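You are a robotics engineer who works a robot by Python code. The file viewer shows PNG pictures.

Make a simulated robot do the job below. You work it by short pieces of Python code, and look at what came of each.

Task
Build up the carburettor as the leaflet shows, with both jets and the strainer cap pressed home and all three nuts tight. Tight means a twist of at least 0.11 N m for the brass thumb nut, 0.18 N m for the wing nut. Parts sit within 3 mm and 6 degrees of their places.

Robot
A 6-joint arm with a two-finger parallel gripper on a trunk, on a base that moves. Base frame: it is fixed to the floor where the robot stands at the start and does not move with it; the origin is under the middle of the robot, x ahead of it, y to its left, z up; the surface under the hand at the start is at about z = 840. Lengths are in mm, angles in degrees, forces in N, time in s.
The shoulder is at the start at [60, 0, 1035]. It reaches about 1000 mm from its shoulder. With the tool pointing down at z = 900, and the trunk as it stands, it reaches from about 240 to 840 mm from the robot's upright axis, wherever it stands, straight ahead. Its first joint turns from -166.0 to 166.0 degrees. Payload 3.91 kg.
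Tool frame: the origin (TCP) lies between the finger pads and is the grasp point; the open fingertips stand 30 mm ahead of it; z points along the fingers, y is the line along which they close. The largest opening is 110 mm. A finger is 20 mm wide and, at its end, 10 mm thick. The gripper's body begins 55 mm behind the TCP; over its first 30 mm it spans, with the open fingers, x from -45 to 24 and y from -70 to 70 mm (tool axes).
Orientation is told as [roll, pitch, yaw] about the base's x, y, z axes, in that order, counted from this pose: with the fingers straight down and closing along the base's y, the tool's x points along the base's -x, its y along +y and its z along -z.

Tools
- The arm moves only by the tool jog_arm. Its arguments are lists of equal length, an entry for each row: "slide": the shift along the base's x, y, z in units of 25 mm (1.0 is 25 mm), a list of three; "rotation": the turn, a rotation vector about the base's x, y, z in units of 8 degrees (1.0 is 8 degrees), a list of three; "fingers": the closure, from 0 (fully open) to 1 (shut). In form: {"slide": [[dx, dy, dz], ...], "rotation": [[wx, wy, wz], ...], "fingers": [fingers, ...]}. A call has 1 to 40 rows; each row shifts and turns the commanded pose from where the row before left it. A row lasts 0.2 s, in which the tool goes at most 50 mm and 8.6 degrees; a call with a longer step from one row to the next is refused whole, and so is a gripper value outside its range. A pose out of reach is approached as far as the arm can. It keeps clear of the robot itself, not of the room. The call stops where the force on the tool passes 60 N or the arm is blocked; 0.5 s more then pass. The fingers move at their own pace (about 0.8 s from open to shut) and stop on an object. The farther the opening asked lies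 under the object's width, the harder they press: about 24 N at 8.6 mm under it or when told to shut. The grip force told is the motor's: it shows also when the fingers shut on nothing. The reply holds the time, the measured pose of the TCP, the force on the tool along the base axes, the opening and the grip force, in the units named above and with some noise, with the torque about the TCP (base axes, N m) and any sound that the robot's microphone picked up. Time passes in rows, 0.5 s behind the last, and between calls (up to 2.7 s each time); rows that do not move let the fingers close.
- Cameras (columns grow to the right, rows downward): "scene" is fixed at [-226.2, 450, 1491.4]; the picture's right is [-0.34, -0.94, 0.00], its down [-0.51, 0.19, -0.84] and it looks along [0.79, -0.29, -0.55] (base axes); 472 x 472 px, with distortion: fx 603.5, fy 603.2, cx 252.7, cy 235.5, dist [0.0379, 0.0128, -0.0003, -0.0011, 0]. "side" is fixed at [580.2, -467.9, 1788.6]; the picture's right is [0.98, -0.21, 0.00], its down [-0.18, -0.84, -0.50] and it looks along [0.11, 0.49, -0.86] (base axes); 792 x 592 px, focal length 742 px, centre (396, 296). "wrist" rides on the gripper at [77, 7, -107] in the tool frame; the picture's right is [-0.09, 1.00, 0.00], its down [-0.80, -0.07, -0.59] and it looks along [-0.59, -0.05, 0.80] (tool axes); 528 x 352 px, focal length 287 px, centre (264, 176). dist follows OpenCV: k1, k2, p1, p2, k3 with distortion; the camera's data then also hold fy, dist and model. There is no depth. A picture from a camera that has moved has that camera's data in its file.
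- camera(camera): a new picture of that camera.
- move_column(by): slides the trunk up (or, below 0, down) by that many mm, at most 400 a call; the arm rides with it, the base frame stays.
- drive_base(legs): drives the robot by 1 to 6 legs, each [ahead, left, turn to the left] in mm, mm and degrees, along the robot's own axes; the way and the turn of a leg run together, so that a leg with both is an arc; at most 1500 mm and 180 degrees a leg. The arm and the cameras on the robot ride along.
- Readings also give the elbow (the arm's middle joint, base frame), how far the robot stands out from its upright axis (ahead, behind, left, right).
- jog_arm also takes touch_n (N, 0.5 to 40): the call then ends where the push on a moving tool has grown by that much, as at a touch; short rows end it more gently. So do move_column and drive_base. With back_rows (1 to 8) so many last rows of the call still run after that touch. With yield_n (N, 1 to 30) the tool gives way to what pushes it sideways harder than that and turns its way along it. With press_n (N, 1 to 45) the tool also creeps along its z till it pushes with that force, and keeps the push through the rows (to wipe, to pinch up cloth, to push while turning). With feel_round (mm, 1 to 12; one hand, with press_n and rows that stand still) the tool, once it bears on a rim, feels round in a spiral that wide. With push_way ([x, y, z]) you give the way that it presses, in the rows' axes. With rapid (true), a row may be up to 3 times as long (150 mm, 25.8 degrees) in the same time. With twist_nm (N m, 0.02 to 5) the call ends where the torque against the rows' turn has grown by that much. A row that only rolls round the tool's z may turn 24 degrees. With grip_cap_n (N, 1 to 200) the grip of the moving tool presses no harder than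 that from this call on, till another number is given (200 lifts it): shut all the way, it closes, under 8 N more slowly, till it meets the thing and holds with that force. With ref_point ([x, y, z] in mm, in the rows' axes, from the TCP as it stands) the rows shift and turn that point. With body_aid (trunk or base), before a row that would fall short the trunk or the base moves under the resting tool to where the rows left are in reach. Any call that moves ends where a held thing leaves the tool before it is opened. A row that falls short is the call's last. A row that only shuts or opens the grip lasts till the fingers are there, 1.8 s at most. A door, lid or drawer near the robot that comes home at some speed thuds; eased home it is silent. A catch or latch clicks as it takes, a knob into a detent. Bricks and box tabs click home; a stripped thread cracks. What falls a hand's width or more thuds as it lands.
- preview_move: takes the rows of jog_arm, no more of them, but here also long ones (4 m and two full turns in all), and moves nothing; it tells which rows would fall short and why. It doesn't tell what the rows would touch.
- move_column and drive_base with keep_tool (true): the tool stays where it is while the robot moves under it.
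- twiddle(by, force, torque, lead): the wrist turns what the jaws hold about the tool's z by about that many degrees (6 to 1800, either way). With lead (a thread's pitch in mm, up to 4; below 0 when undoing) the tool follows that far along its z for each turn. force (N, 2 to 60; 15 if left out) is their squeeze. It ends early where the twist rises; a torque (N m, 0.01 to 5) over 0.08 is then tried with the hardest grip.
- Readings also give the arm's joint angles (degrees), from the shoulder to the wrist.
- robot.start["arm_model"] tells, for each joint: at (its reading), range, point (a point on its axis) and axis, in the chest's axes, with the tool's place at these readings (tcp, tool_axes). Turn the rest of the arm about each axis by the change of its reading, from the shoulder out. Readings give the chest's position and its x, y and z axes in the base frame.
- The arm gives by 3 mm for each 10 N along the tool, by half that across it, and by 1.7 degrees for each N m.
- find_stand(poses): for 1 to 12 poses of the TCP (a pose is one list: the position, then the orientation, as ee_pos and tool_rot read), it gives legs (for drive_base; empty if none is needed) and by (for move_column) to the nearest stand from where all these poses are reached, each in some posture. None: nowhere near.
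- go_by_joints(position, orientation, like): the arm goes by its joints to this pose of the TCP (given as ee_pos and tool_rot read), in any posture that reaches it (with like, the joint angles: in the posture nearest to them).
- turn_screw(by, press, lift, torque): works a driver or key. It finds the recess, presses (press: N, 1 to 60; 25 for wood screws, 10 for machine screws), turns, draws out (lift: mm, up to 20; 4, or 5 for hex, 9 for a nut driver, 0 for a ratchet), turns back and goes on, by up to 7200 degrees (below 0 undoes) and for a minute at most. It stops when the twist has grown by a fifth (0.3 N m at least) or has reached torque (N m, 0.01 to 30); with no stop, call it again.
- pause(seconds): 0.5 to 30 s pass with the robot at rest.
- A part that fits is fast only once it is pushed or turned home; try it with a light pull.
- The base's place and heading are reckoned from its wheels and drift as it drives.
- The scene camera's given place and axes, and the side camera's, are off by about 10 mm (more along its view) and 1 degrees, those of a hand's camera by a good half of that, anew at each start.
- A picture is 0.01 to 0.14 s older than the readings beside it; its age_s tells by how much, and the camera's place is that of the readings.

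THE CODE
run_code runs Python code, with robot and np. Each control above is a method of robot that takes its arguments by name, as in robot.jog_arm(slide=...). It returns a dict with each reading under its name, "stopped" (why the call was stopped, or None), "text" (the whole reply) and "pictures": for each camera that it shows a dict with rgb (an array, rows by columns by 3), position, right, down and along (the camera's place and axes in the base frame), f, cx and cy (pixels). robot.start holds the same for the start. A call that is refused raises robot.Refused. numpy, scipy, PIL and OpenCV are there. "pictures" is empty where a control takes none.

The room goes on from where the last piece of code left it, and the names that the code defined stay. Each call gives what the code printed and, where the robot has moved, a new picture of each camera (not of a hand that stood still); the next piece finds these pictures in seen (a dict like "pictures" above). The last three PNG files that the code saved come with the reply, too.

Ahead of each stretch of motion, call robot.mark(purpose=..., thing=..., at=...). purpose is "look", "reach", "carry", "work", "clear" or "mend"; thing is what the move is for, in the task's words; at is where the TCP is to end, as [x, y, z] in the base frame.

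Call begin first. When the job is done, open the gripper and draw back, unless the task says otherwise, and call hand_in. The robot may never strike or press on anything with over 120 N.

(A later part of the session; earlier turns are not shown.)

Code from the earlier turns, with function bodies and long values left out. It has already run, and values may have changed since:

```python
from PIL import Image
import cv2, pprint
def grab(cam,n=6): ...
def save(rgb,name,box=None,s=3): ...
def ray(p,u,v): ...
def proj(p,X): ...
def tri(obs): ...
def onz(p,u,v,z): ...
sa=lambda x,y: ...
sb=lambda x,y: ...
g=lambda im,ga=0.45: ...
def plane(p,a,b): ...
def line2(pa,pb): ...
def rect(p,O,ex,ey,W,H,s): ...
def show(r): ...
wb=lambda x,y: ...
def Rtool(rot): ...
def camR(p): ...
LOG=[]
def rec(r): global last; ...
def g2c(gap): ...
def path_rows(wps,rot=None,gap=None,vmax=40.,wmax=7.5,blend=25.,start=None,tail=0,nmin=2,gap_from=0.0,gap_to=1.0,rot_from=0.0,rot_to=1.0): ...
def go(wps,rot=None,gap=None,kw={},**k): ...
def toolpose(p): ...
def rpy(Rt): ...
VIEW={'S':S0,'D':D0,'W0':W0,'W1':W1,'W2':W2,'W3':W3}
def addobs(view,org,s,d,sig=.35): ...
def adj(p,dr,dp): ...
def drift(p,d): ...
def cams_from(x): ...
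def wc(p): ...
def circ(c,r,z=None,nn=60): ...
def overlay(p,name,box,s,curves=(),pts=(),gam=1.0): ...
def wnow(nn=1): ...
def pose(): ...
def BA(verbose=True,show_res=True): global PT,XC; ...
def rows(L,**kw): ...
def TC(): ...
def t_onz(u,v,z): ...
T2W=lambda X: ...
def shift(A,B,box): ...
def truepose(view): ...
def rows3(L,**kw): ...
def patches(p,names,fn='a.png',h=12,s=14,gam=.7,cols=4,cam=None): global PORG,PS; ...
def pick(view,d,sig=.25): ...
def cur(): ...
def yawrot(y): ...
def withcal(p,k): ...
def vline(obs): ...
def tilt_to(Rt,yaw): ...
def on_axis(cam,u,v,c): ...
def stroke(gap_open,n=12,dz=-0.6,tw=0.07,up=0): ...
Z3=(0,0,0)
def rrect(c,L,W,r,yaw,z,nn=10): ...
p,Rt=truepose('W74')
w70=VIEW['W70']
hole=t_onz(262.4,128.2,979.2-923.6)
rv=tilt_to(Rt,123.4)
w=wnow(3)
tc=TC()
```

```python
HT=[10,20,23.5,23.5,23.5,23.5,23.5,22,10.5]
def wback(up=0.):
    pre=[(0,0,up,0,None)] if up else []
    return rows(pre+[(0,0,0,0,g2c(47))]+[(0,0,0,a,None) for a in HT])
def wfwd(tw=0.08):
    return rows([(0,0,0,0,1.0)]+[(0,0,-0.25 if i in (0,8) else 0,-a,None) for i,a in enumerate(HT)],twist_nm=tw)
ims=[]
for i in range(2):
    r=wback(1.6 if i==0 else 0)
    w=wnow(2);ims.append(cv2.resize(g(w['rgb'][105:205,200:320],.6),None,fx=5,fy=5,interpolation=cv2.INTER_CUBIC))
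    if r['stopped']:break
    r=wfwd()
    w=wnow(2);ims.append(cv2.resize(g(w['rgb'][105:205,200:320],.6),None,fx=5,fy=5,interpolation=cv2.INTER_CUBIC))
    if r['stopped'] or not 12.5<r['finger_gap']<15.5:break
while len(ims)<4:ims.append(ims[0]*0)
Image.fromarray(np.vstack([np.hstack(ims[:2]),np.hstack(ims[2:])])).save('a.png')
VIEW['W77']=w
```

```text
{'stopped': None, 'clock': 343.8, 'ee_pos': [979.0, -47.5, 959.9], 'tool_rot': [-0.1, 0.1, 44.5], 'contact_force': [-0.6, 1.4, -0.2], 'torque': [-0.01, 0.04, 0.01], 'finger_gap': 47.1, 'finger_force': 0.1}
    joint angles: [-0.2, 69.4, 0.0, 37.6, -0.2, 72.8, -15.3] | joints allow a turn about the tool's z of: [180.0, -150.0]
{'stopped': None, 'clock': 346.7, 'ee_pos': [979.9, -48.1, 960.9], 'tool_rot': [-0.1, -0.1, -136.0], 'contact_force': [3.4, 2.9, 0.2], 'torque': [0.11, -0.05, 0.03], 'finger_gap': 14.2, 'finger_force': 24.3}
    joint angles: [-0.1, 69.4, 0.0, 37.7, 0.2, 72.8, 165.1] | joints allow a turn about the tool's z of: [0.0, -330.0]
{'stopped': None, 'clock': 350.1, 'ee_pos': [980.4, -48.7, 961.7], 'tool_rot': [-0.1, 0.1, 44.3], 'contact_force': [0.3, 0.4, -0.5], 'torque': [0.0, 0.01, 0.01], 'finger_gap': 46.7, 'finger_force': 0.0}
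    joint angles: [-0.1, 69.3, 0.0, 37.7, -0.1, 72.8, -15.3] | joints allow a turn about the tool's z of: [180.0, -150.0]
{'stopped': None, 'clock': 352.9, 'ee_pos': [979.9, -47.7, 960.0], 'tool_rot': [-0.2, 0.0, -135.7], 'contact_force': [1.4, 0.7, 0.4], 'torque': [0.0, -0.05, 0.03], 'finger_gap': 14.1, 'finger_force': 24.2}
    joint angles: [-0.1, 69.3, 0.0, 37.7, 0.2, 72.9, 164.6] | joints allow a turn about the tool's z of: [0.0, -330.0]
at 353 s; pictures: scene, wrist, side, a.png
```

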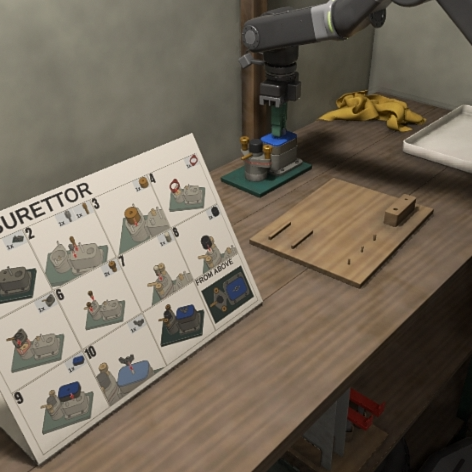

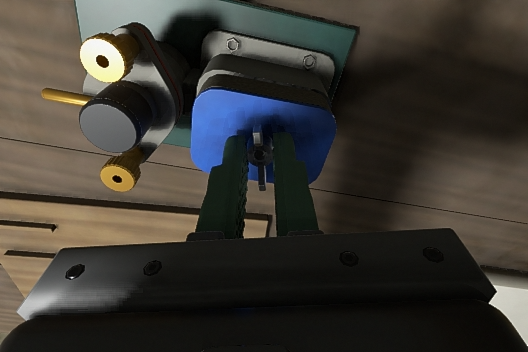

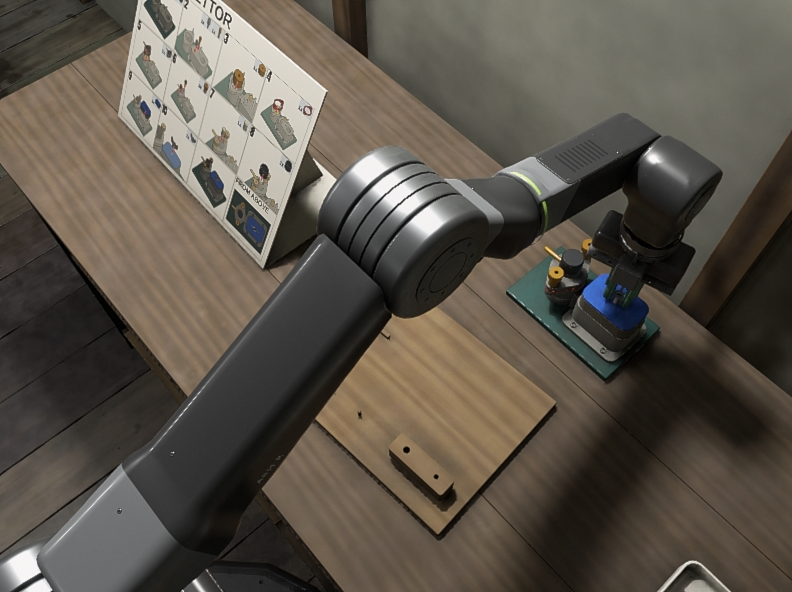

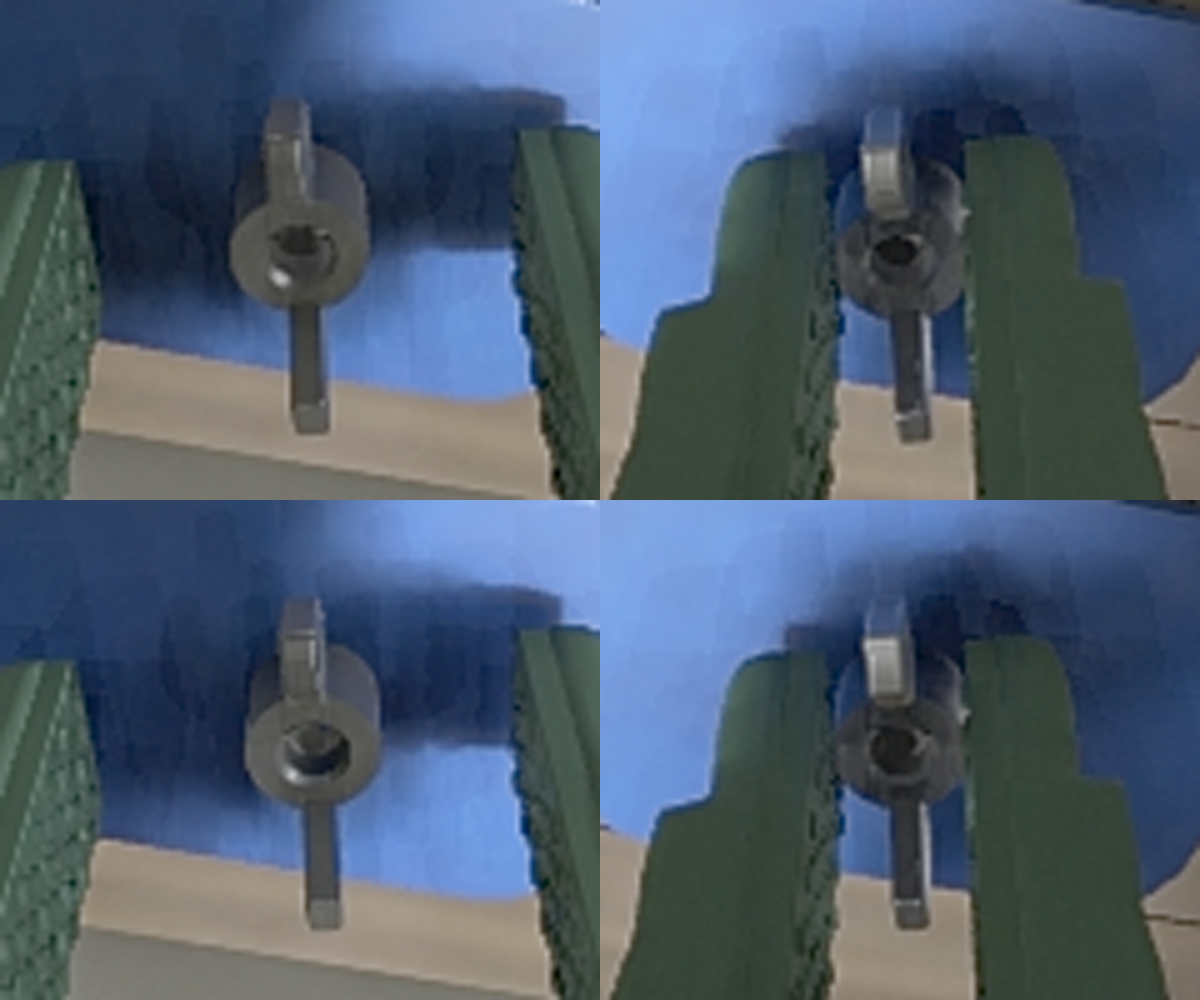

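```python
ims=[]
for i in range(3):
    r=wback()
    w=wnow(2);ims.append(cv2.resize(g(w['rgb'][105:205,200:320],.6),None,fx=4,fy=4,interpolation=cv2.INTER_CUBIC))
    if r['stopped']:break
    r=wfwd()
    w=wnow(2);ims.append(cv2.resize(g(w['rgb'][105:205,200:320],.6),None,fx=4,fy=4,interpolation=cv2.INTER_CUBIC))
    if r['stopped'] or not 12.5<r['finger_gap']<15.5:break
while len(ims)<6:ims.append(ims[0]*0)
Image.fromarray(np.vstack([np.hstack(ims[0::2]),np.hstack(ims[1::2])])).save('b.png')
VIEW['W78']=w
patches(w,['nutNtop','nutFtop','pl1','pl2'],h=12,s=13,cols=4)
```

```text
{'stopped': None, 'clock': 355.8, 'ee_pos': [979.1, -47.9, 961.4], 'tool_rot': [-0.2, -0.2, 44.5], 'contact_force': [-0.6, 0.5, -0.5], 'torque': [0.01, 0.0, 0.01], 'finger_gap': 47.0, 'finger_force': 0.1}
    joint angles: [-0.2, 69.3, 0.0, 38.0, -0.2, 72.5, -15.4] | joints allow a turn about the tool's z of: [180.0, -150.0]
{'stopped': None, 'clock': 358.6, 'ee_pos': [979.3, -48.0, 961.3], 'tool_rot': [-0.3, 0.0, -135.6], 'contact_force': [1.6, 1.2, 0.1], 'torque': [-0.01, -0.03, -0.02], 'finger_gap': 13.5, 'finger_force': 24.1}
    joint angles: [0.0, 69.4, 0.0, 37.7, 0.4, 72.7, 164.4] | joints allow a turn about the tool's z of: [0.0, -330.0]
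{'stopped': None, 'clock': 361.6, 'ee_pos': [979.0, -47.9, 961.3], 'tool_rot': [-0.4, 0.0, 44.5], 'contact_force': [-0.7, -0.1, -0.2], 'torque': [-0.02, -0.02, -0.01], 'finger_gap': 47.0, 'finger_force': 0.0}
    joint angles: [-0.2, 69.4, 0.0, 37.9, -0.3, 72.6, -15.2] | joints allow a turn about the tool's z of: [180.0, -150.0]
{'stopped': None, 'clock': 364.7, 'ee_pos': [979.4, -47.9, 961.2], 'tool_rot': [-0.5, 0.0, -136.0], 'contact_force': [-2.6, 1.5, 0.9], 'torque': [0.0, -0.07, 0.01], 'finger_gap': 14.2, 'finger_force': 23.9}
    joint angles: [0.1, 69.6, 0.0, 37.4, 0.5, 73.1, 164.7] | joints allow a turn about the tool's z of: [0.0, -330.0]
{'stopped': None, 'clock': 367.5, 'ee_pos': [979.2, -47.9, 961.1], 'tool_rot': [0.0, -0.1, 44.4], 'contact_force': [0.8, -0.1, -0.7], 'torque': [0.01, 0.02, 0.01], 'finger_gap': 46.8, 'finger_force': 0.0}
    joint angles: [-0.1, 69.4, 0.0, 37.9, 0.0, 72.5, -15.3] | joints allow a turn about the tool's z of: [180.0, -150.0]
{'stopped': None, 'clock': 370.5, 'ee_pos': [980.2, -48.0, 959.4], 'tool_rot': [-0.2, -0.1, -135.9], 'contact_force': [1.4, 0.7, 2.0], 'torque': [0.03, 0.0, -0.01], 'finger_gap': 14.0, 'finger_force': 24.1}
    joint angles: [-0.1, 69.6, 0.0, 37.4, 0.2, 73.1, 164.9] | joints allow a turn about the tool's z of: [0.0, -330.0]
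at 370 s; pictures: scene, wrist, side, b.png, a.png
```

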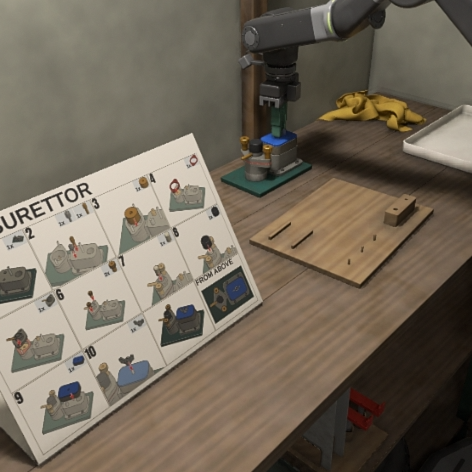

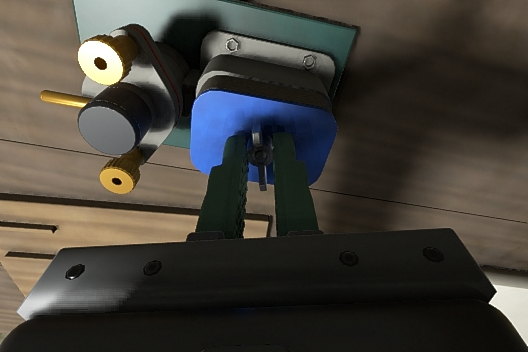

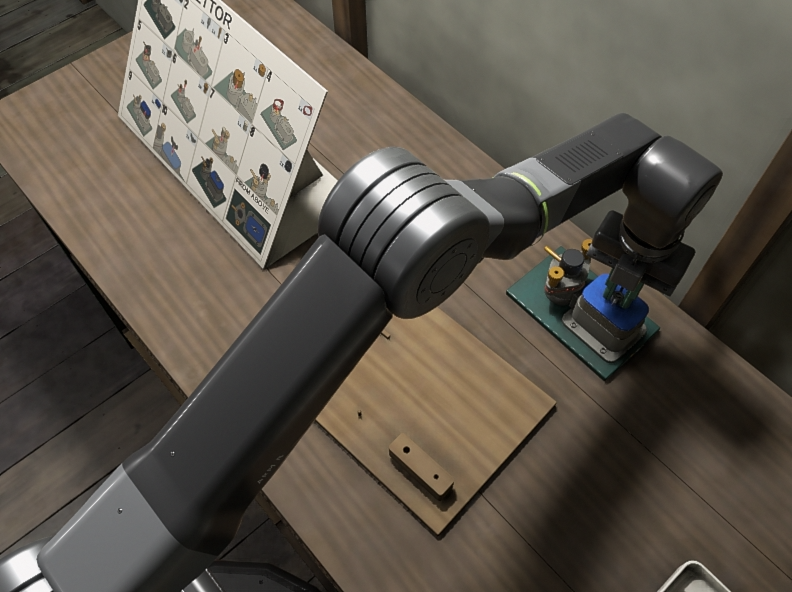

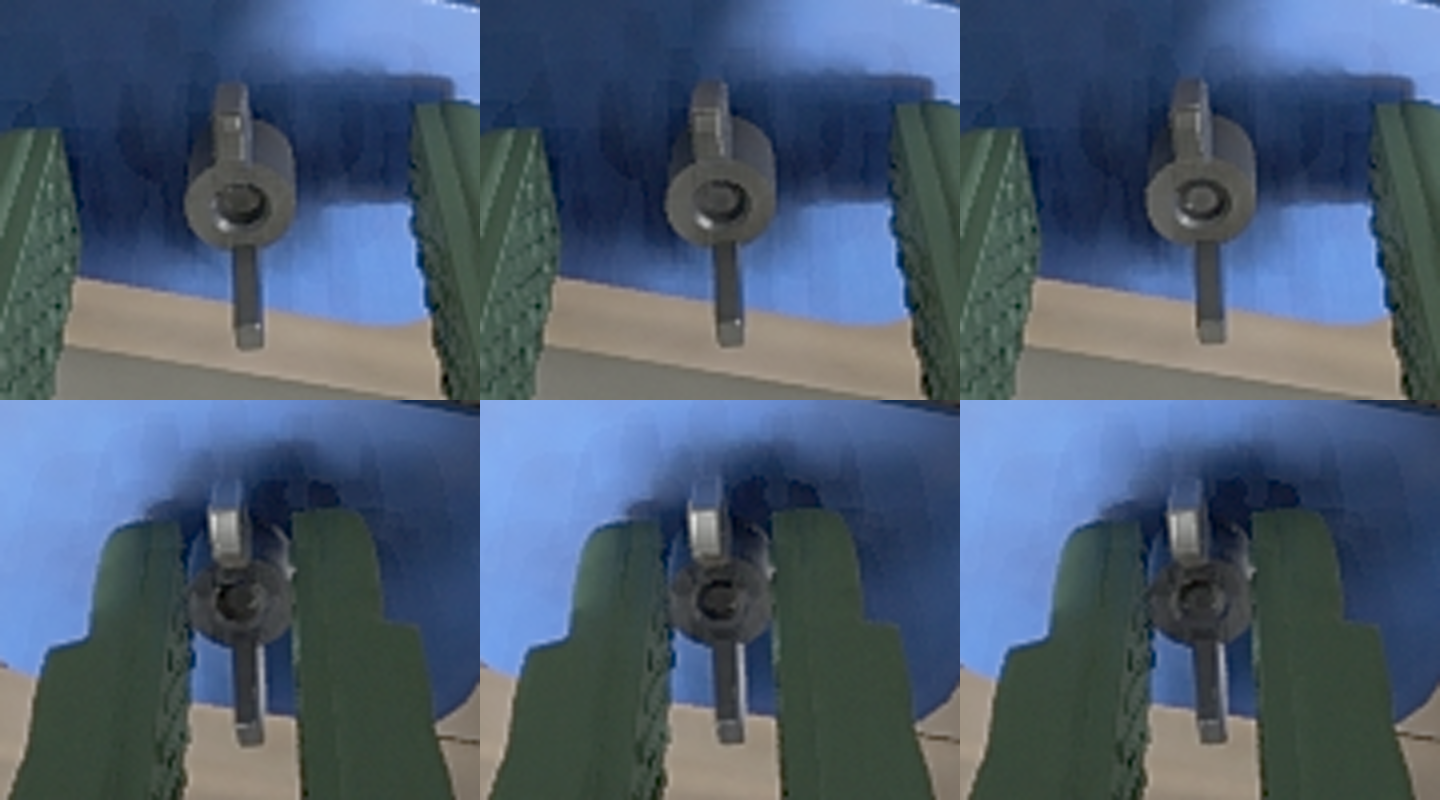

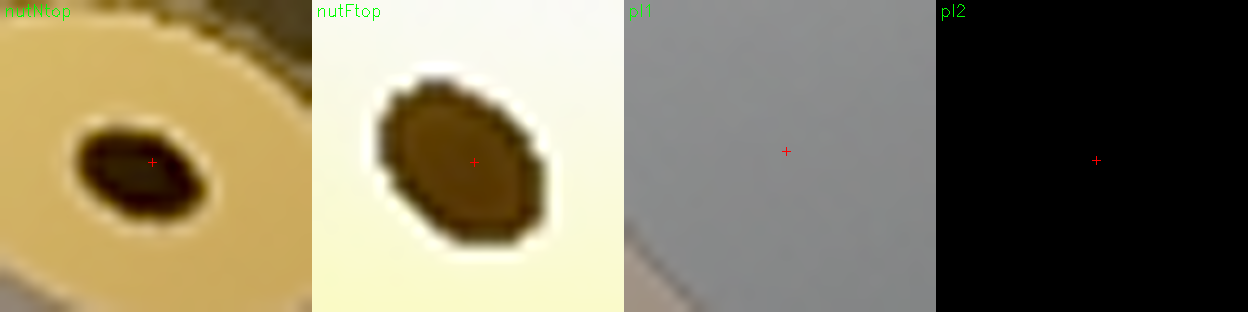

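```python
HS=[6]+[12]*14+[6]
def wfwd2(tw=0.09):
    return rows([(0,0,0,0,1.0)]+[(0,0,-0.2 if i in (0,8) else 0,-a,None) for i,a in enumerate(HS)],twist_nm=tw)
ims=[]
for i in range(2):
    r=wback()
    w=wnow(2);ims.append(cv2.resize(g(w['rgb'][105:205,200:320],.6),None,fx=5,fy=5,interpolation=cv2.INTER_CUBIC))
    if r['stopped']:break
    r=wfwd2()
    w=wnow(2);ims.append(cv2.resize(g(w['rgb'][105:205,200:320],.6),None,fx=5,fy=5,interpolation=cv2.INTER_CUBIC))
    if r['stopped'] or not 12.5<r['finger_gap']<15.5 or abs(r['torque'][2])>0.08:break
while len(ims)<4:ims.append(ims[0]*0)
Image.fromarray(np.vstack([np.hstack(ims[0::2]),np.hstack(ims[1::2])])).save('b.png')
VIEW['W79']=w
```

```text
{'stopped': None, 'clock': 373.4, 'ee_pos': [979.2, -47.7, 959.4], 'tool_rot': [-0.3, -0.1, 44.1], 'contact_force': [0.0, 0.0, -0.2], 'torque': [0.0, -0.01, -0.01], 'finger_gap': 46.9, 'finger_force': 0.0}
    joint angles: [-0.2, 69.4, 0.0, 38.1, -0.3, 72.2, -15.0] | joints allow a turn about the tool's z of: [180.0, -150.0]
{'stopped': None, 'clock': 377.6, 'ee_pos': [979.8, -47.7, 958.6], 'tool_rot': [-0.4, 0.0, -135.8], 'contact_force': [2.3, 1.1, -0.4], 'torque': [0.04, -0.01, 0.0], 'finger_gap': 13.9, 'finger_force': 24.0}
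    joint angles: [0.0, 69.5, 0.0, 37.6, 0.4, 72.7, 164.6] | joints allow a turn about the tool's z of: [0.0, -330.0]
{'stopped': None, 'clock': 380.5, 'ee_pos': [979.8, -47.5, 958.6], 'tool_rot': [-0.3, 0.2, 44.7], 'contact_force': [-0.2, 0.1, -0.5], 'torque': [0.0, -0.03, 0.0], 'finger_gap': 47.0, 'finger_force': 0.1}
    joint angles: [-0.2, 69.6, 0.0, 37.7, -0.3, 72.6, -15.4] | joints allow a turn about the tool's z of: [180.0, -150.0]
{'stopped': 'stopped in row 13: the torque grew by the amount asked; the commanded pose is now the measured one', 'clock': 384.5, 'ee_pos': [979.6, -47.7, 958.4], 'tool_rot': [-0.3, -0.2, -81.8], 'contact_force': [0.9, 0.7, 0.2], 'torque': [0.04, 0.0, -0.07], 'finger_gap': 13.1, 'finger_force': 23.7}
    joint angles: [-0.2, 69.7, 0.0, 37.5, -0.1, 73.0, 110.9] | joints allow a turn about the tool's z of: [60.0, -280.0] | stopped in row 13: the torque grew by the amount asked; the commanded pose is now the measured one
at 384 s; pictures: scene, wrist, side, b.png
```

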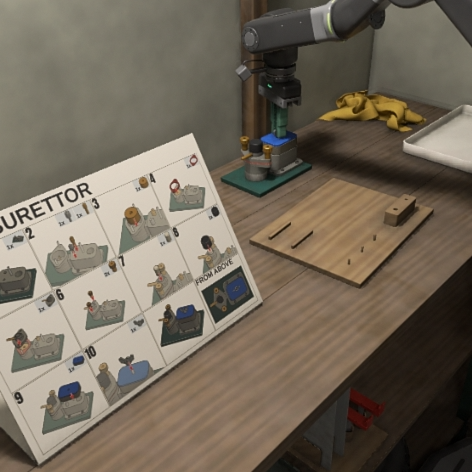

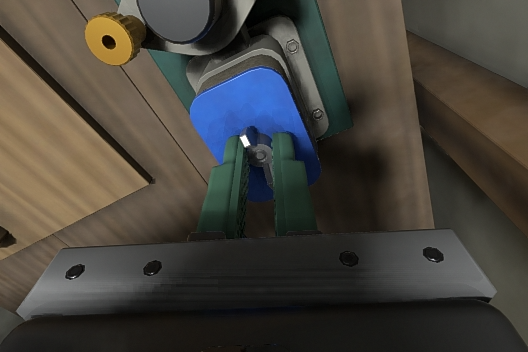

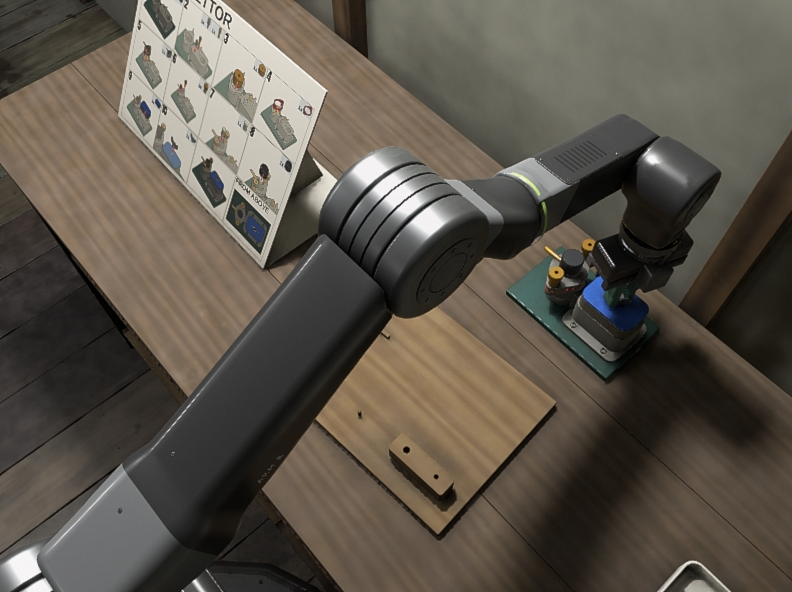

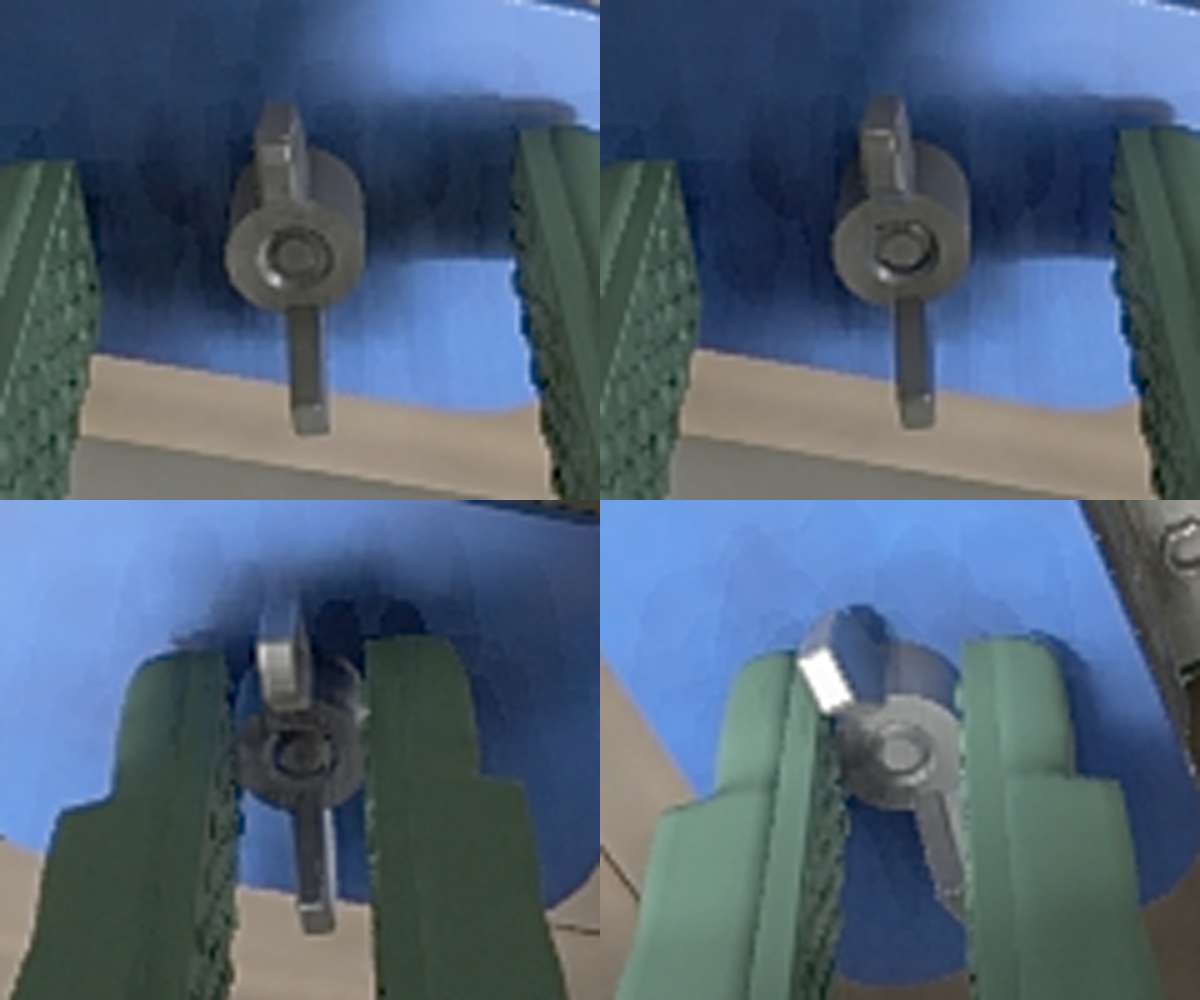

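```python
for i in range(4):
    q=robot.camera(camera='wrist');print({k:q[k] for k in q if k not in('pictures','text')} if i==0 else (q.get('torque'),q.get('clock')))
print(q['text'])
T=np.array([x['torque'] for x in LOG if x.get('finger_force',1)<0.5 and x.get('torque') is not None]);print(len(T),T.mean(0),T.std(0))
w=wnow(4);save(g(w['rgb'],.7),'a.png',(220,110,300,200),11)
```

```text
{'stopped': None, 'taken': ''}
(None, None)
(None, None)
(None, None)
taken
41 [-0.00341463 -0.00097561  0.0095122 ] [0.02136897 0.02104639 0.0182063 ]
at 384 s; pictures: a.png
```

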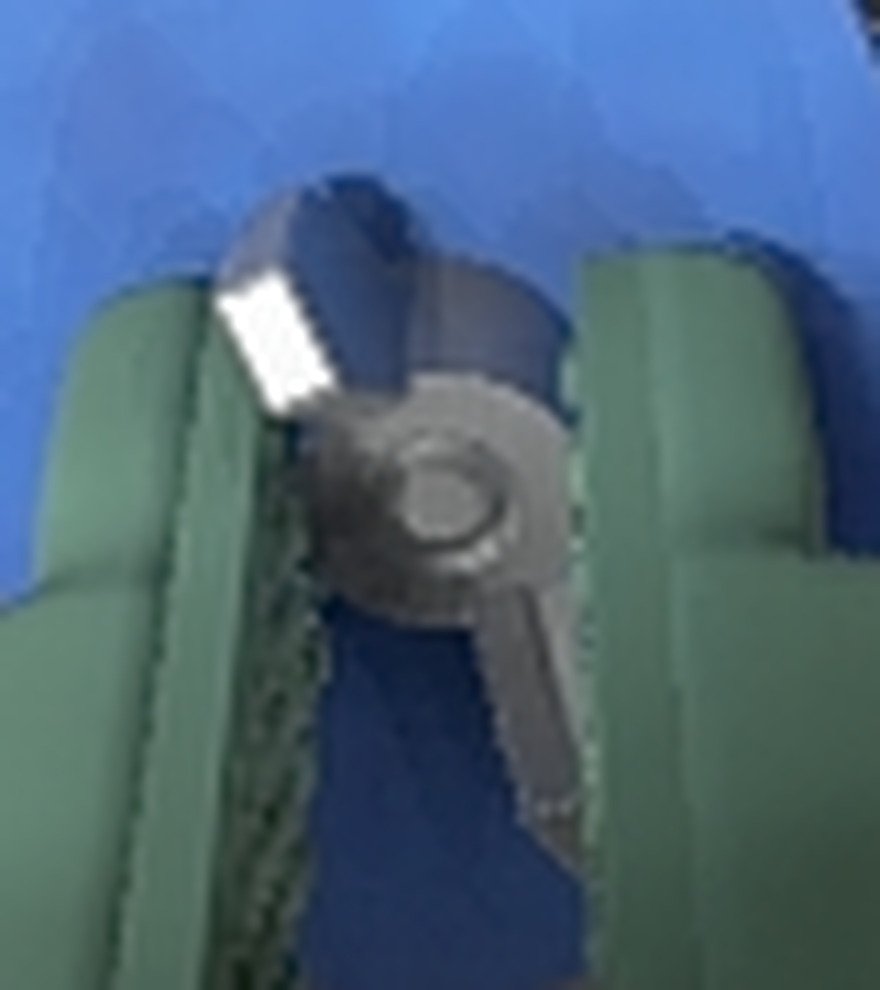

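```python
def wing_angle(w):
    return cv2.resize(g(w['rgb'][110:200,220:300],.7),None,fx=5,fy=5,interpolation=cv2.INTER_CUBIC)
ims=[];tz=0
for i in range(3):
    step=1.5 if tz<0.15 else 1.0
    n_=4 if tz<0.15 else 3
    r=rows([(0,0,0,-step,None)]*n_+[(0,0,0,0,None)],twist_nm=0.32 if i==0 else max(0.08,0.30-tz))
    tz=r['torque'][2]-0.01
    ims.append(wing_angle(wnow(2)))
    if r['stopped'] or tz>=0.23 or 'heard' in r['text']:break
Image.fromarray(np.hstack(ims)).save('a.png')
```

```text
{'stopped': None, 'clock': 385.5, 'ee_pos': [979.6, -47.7, 958.4], 'tool_rot': [-0.3, -0.3, -87.5], 'contact_force': [0.3, -0.7, -1.1], 'torque': [0.01, -0.05, 0.09], 'finger_gap': 13.1, 'finger_force': 24.4}
    joint angles: [-0.2, 69.7, 0.0, 37.3, -0.2, 73.2, 116.7] | joints allow a turn about the tool's z of: [50.0, -290.0]
{'stopped': None, 'clock': 386.6, 'ee_pos': [979.7, -47.7, 958.4], 'tool_rot': [-0.3, -0.2, -93.4], 'contact_force': [0.3, -1.3, 0.0], 'torque': [-0.01, -0.06, 0.18], 'finger_gap': 13.2, 'finger_force': 24.5}
    joint angles: [-0.2, 69.8, 0.0, 37.3, -0.2, 73.2, 122.5] | joints allow a turn about the tool's z of: [50.0, -290.0]
{'stopped': None, 'clock': 387.5, 'ee_pos': [979.6, -47.7, 958.4], 'tool_rot': [-0.2, -0.3, -96.4], 'contact_force': [1.3, -0.5, -0.2], 'torque': [-0.01, -0.06, 0.19], 'finger_gap': 13.2, 'finger_force': 24.0}
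    joint angles: [-0.2, 69.7, 0.0, 37.4, -0.1, 73.1, 125.6] | joints allow a turn about the tool's z of: [40.0, -290.0]
at 388 s; pictures: scene, wrist, side, a.png
```

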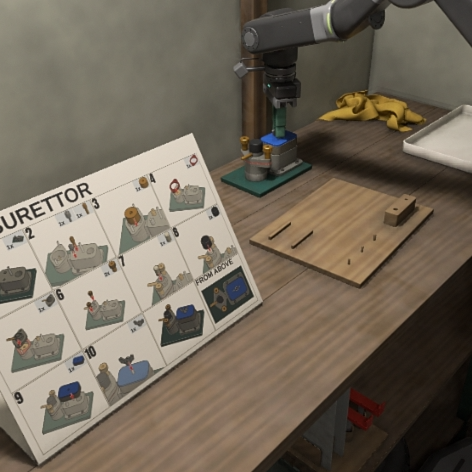

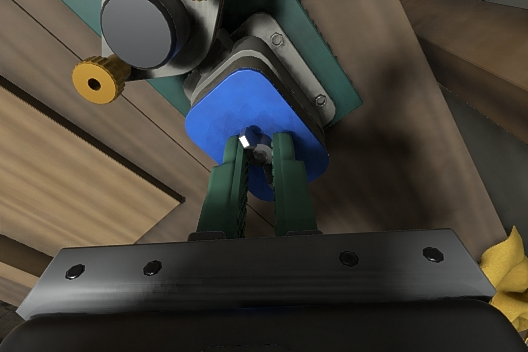

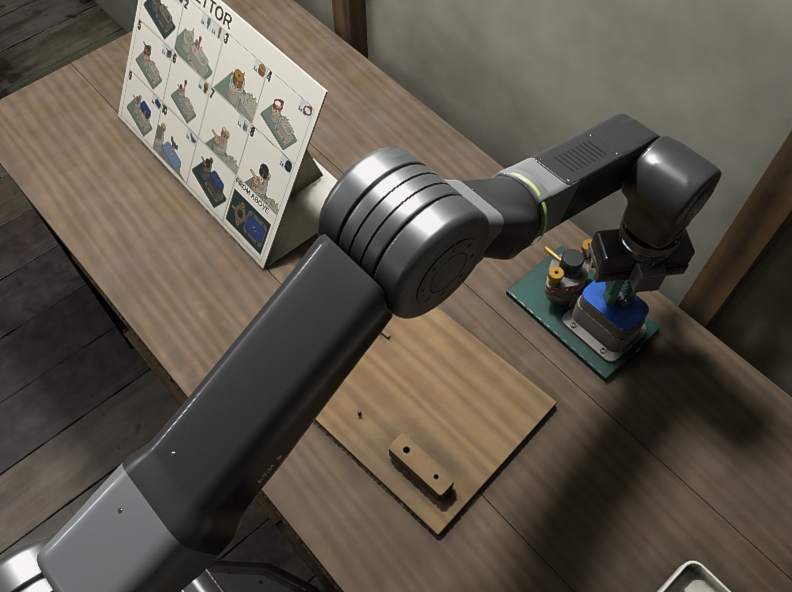

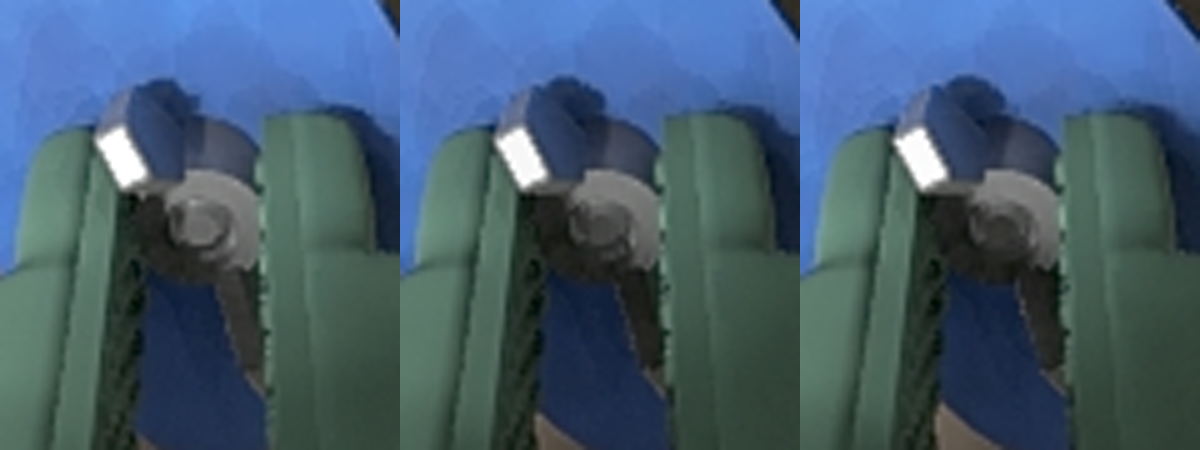

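```python
r=rows([(0,0,0,-1.5,None)]*4+[(0,0,0,0,None)],twist_nm=0.15)
w=wnow(3);VIEW['W80']=w
save(g(w['rgb'],.7),'a.png',(170,10,370,220),5)
```

```text
{'stopped': None, 'clock': 388.6, 'ee_pos': [979.6, -47.6, 958.4], 'tool_rot': [-0.3, -0.4, -102.2], 'contact_force': [-0.8, -1.9, -0.3], 'torque': [0.01, 0.01, 0.22], 'finger_gap': 13.2, 'finger_force': 24.1}
    joint angles: [-0.2, 69.8, 0.0, 37.2, -0.2, 73.2, 131.3] | joints allow a turn about the tool's z of: [40.0, -300.0]
at 389 s; pictures: scene, wrist, side, a.png
```

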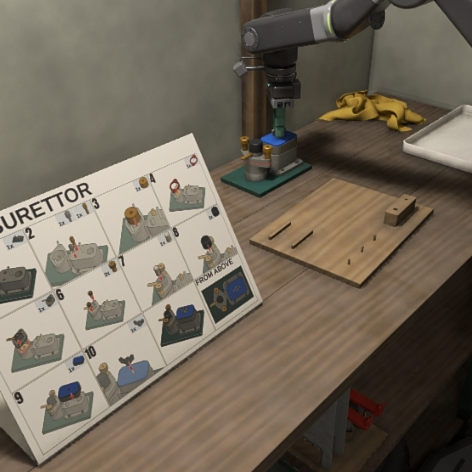

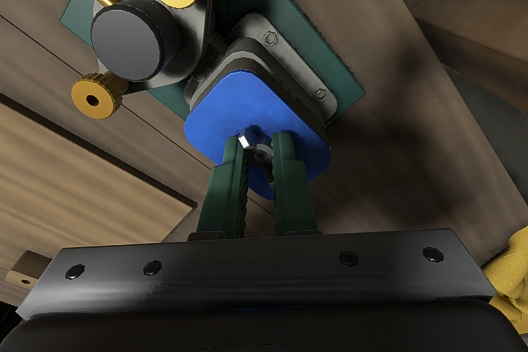

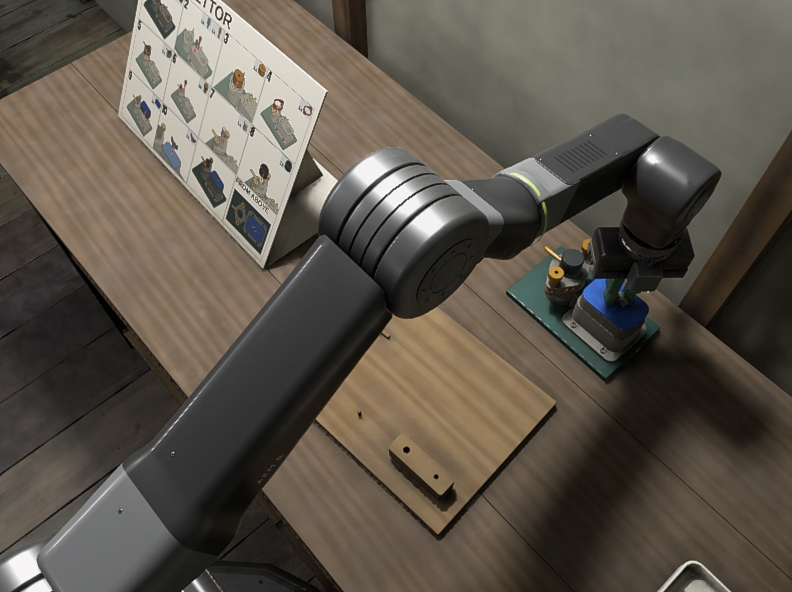

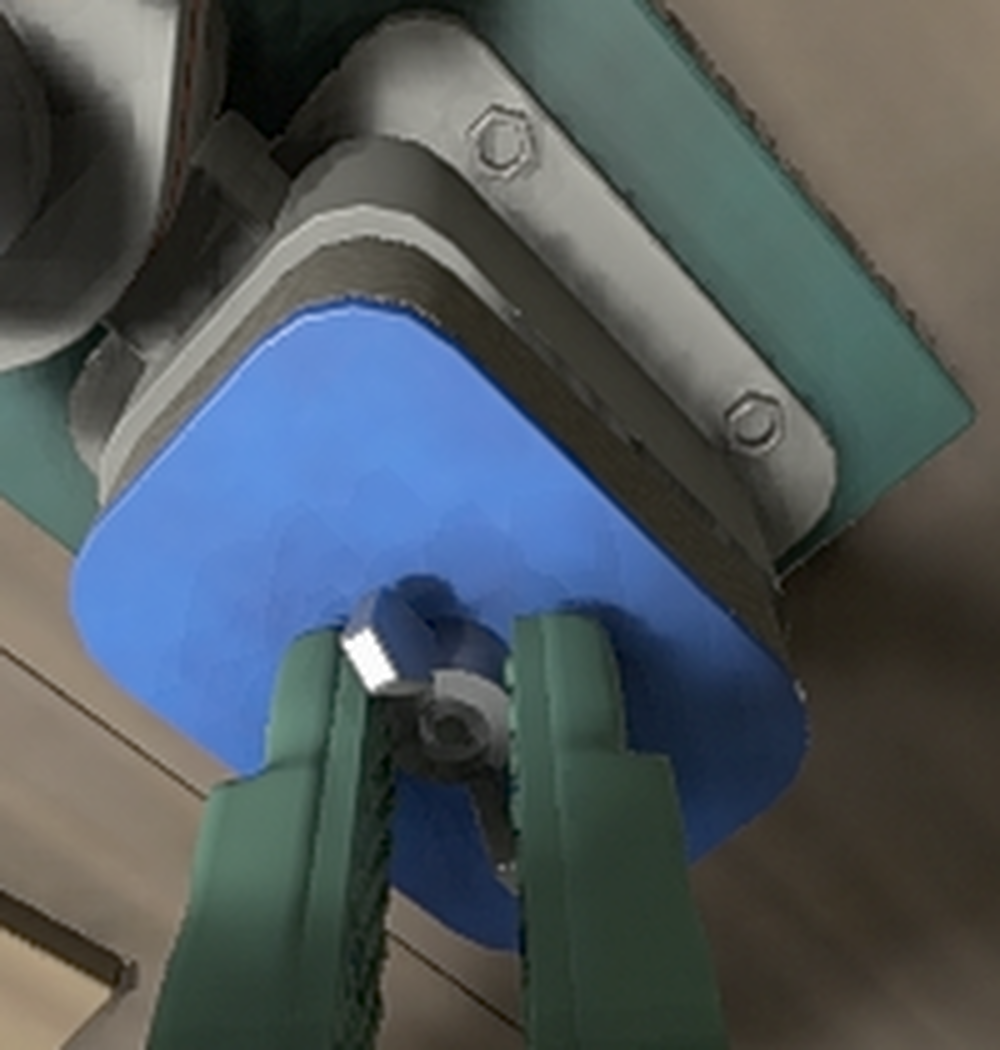

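```python
r=rows([(0,0,0,-2,None)]*4+[(0,0,0,0,None)],twist_nm=0.15)
w=wnow(3);VIEW['W81']=w
save(g(w['rgb'],.7),'a.png',(170,10,370,220),5)
```

```text
{'stopped': None, 'clock': 390.5, 'ee_pos': [979.6, -47.7, 958.4], 'tool_rot': [-0.1, -0.2, -110.4], 'contact_force': [1.2, 0.2, -0.1], 'torque': [0.09, 0.08, 0.22], 'finger_gap': 13.3, 'finger_force': 24.6}
    joint angles: [-0.1, 69.6, 0.0, 37.5, 0.0, 72.9, 139.5] | joints allow a turn about the tool's z of: [30.0, -310.0]
at 391 s; pictures: scene, wrist, side, a.png
```

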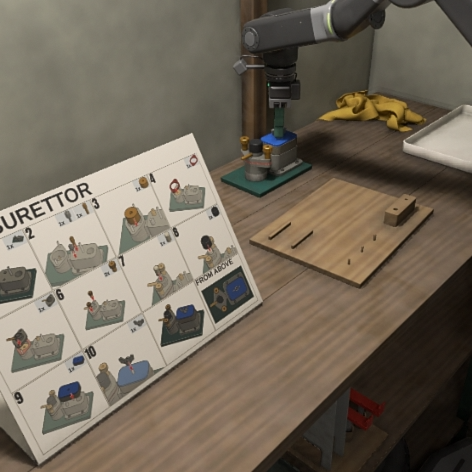

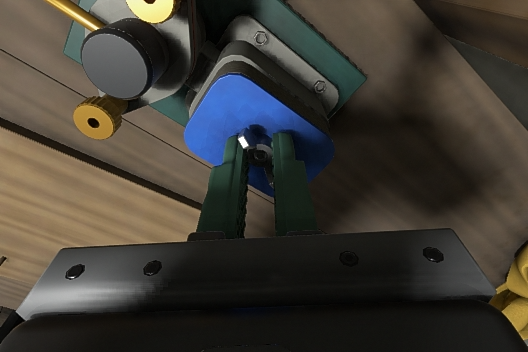

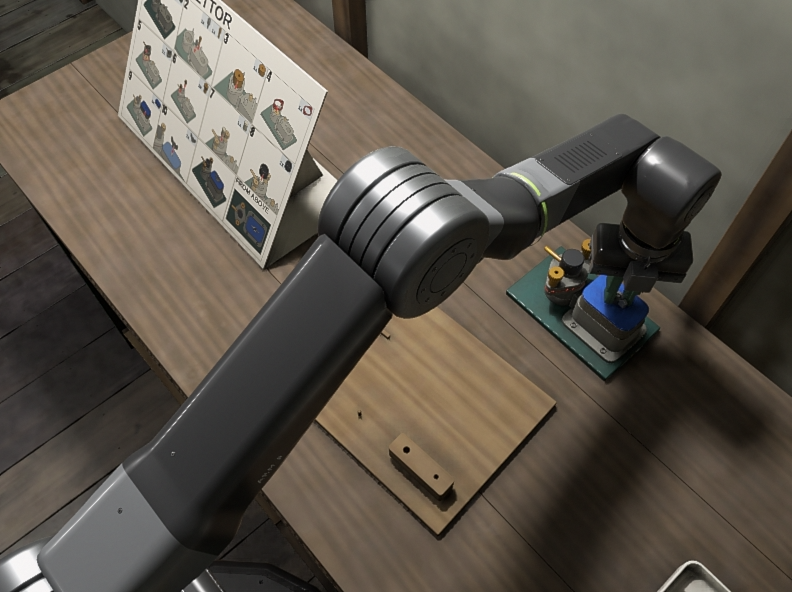

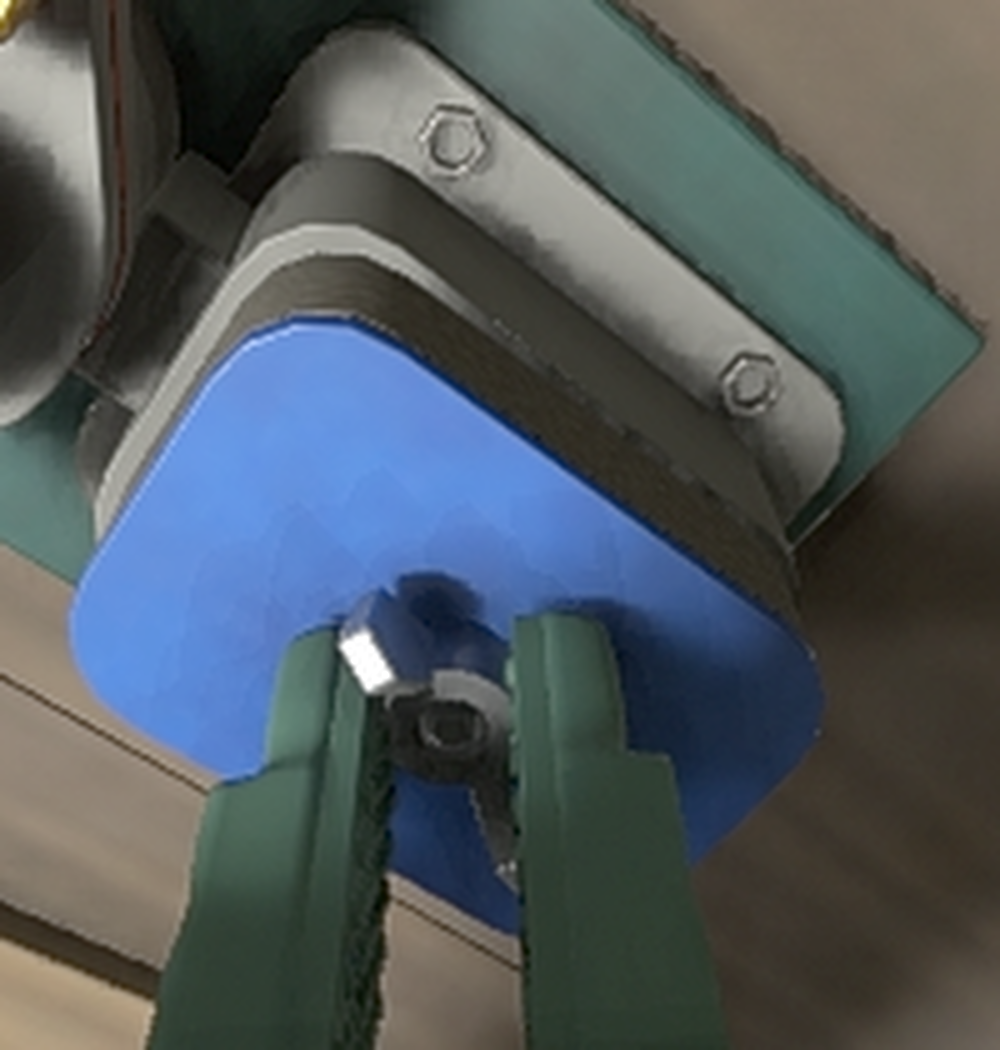

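```python
r=rows([(0,0,0,-3,None)]*4+[(0,0,0,0,None)],twist_nm=0.14)
w=wnow(3);VIEW['W82']=w
save(g(w['rgb'],.7),'a.png',(170,10,370,220),5)
```

```text
{'stopped': 'stopped in row 3: the torque grew by the amount asked; the commanded pose is now the measured one', 'clock': 391.4, 'ee_pos': [979.5, -47.9, 958.4], 'tool_rot': [-0.2, -0.2, -112.5], 'contact_force': [0.2, 1.3, 0.0], 'torque': [0.02, -0.12, -0.04], 'finger_gap': 13.0, 'finger_force': 24.2}
    joint angles: [-0.1, 69.6, 0.0, 37.6, 0.0, 72.9, 141.5] | joints allow a turn about the tool's z of: [30.0, -310.0] | stopped in row 3: the torque grew by the amount asked; the commanded pose is now the measured one
at 391 s; pictures: scene, wrist, side, a.png
```

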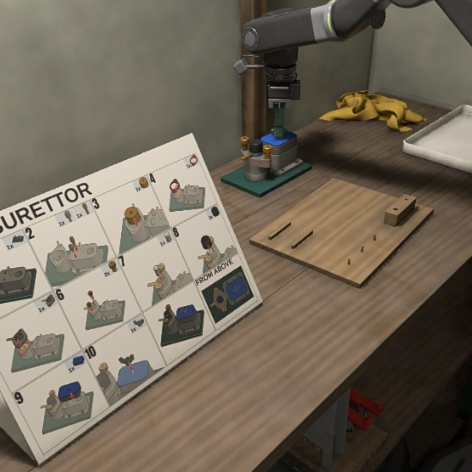

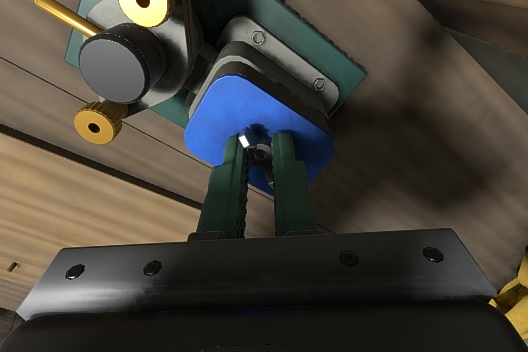

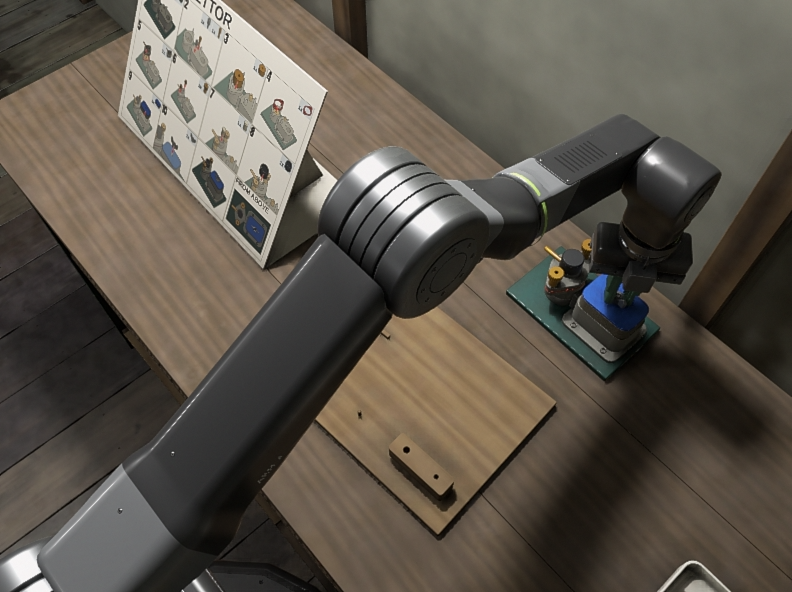

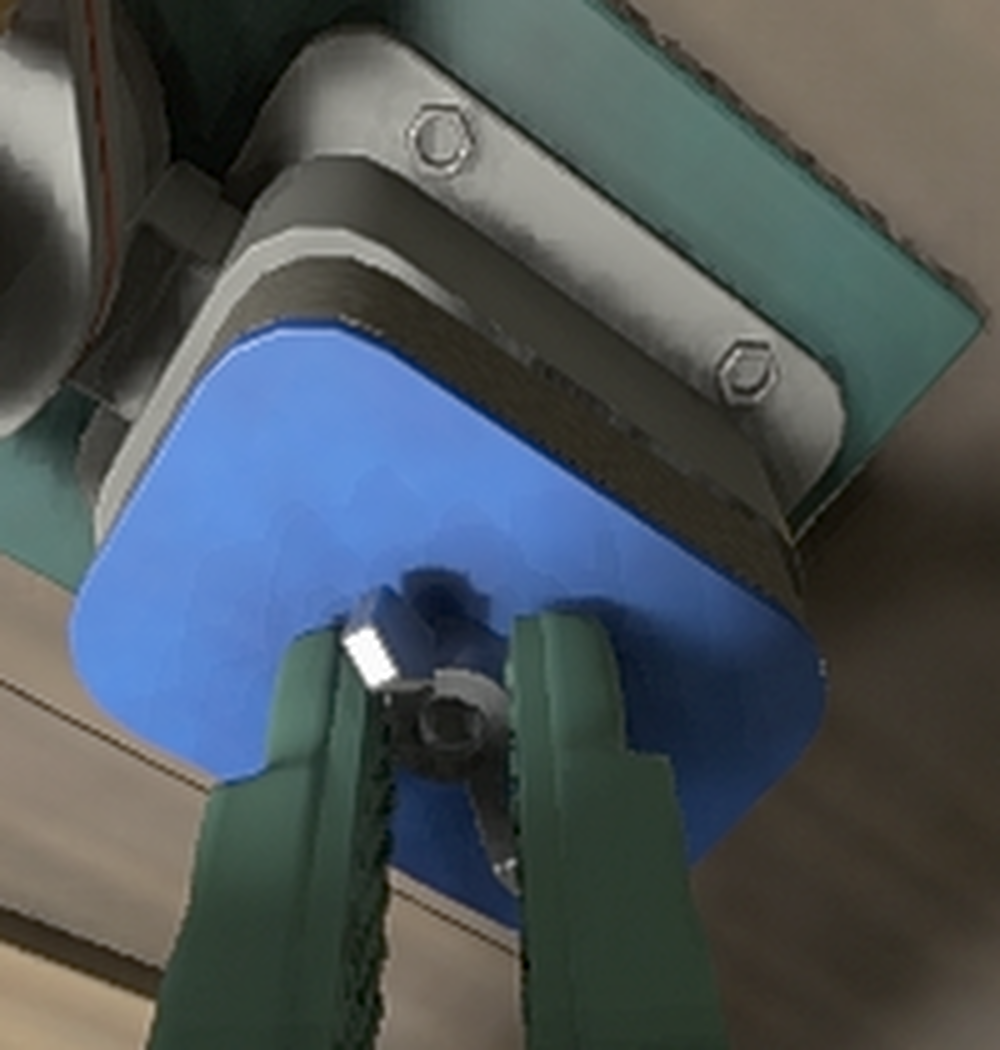

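```python
r=rows([(0,0,0,-2.5,None)]*2+[(0,0,0,-1.5,None)]*5+[(0,0,0,0,None)],twist_nm=0.38)
for i in range(2):
    q=rec(robot.pause(seconds=0.5));print(q['clock'],q['torque'],q['tool_rot'],[l for l in q['text'].split('\n') if 'heard' in l])
w=wnow(3);VIEW['W83']=w
save(g(w['rgb'],.7),'a.png',(170,10,370,220),5)
```

```text
{'stopped': 'stopped in row 3: the torque grew by the amount asked; the commanded pose is now the measured one', 'clock': 392.3, 'ee_pos': [979.5, -47.9, 958.4], 'tool_rot': [-0.1, -0.2, -115.2], 'contact_force': [1.2, 1.7, -0.3], 'torque': [0.04, -0.05, 0.02], 'finger_gap': 13.2, 'finger_force': 24.1}
    joint angles: [-0.1, 69.6, 0.0, 37.6, 0.0, 72.9, 144.2] | joints allow a turn about the tool's z of: [20.0, -310.0] | stopped in row 3: the torque grew by the amount asked; the commanded pose is now the measured one
392.8 [-0.02, -0.04, -0.02] [-0.1, -0.2, -115.2] []
393.3 [-0.07, -0.04, 0.04] [-0.1, -0.2, -115.1] []
at 393 s; pictures: scene, wrist, side, a.png
```

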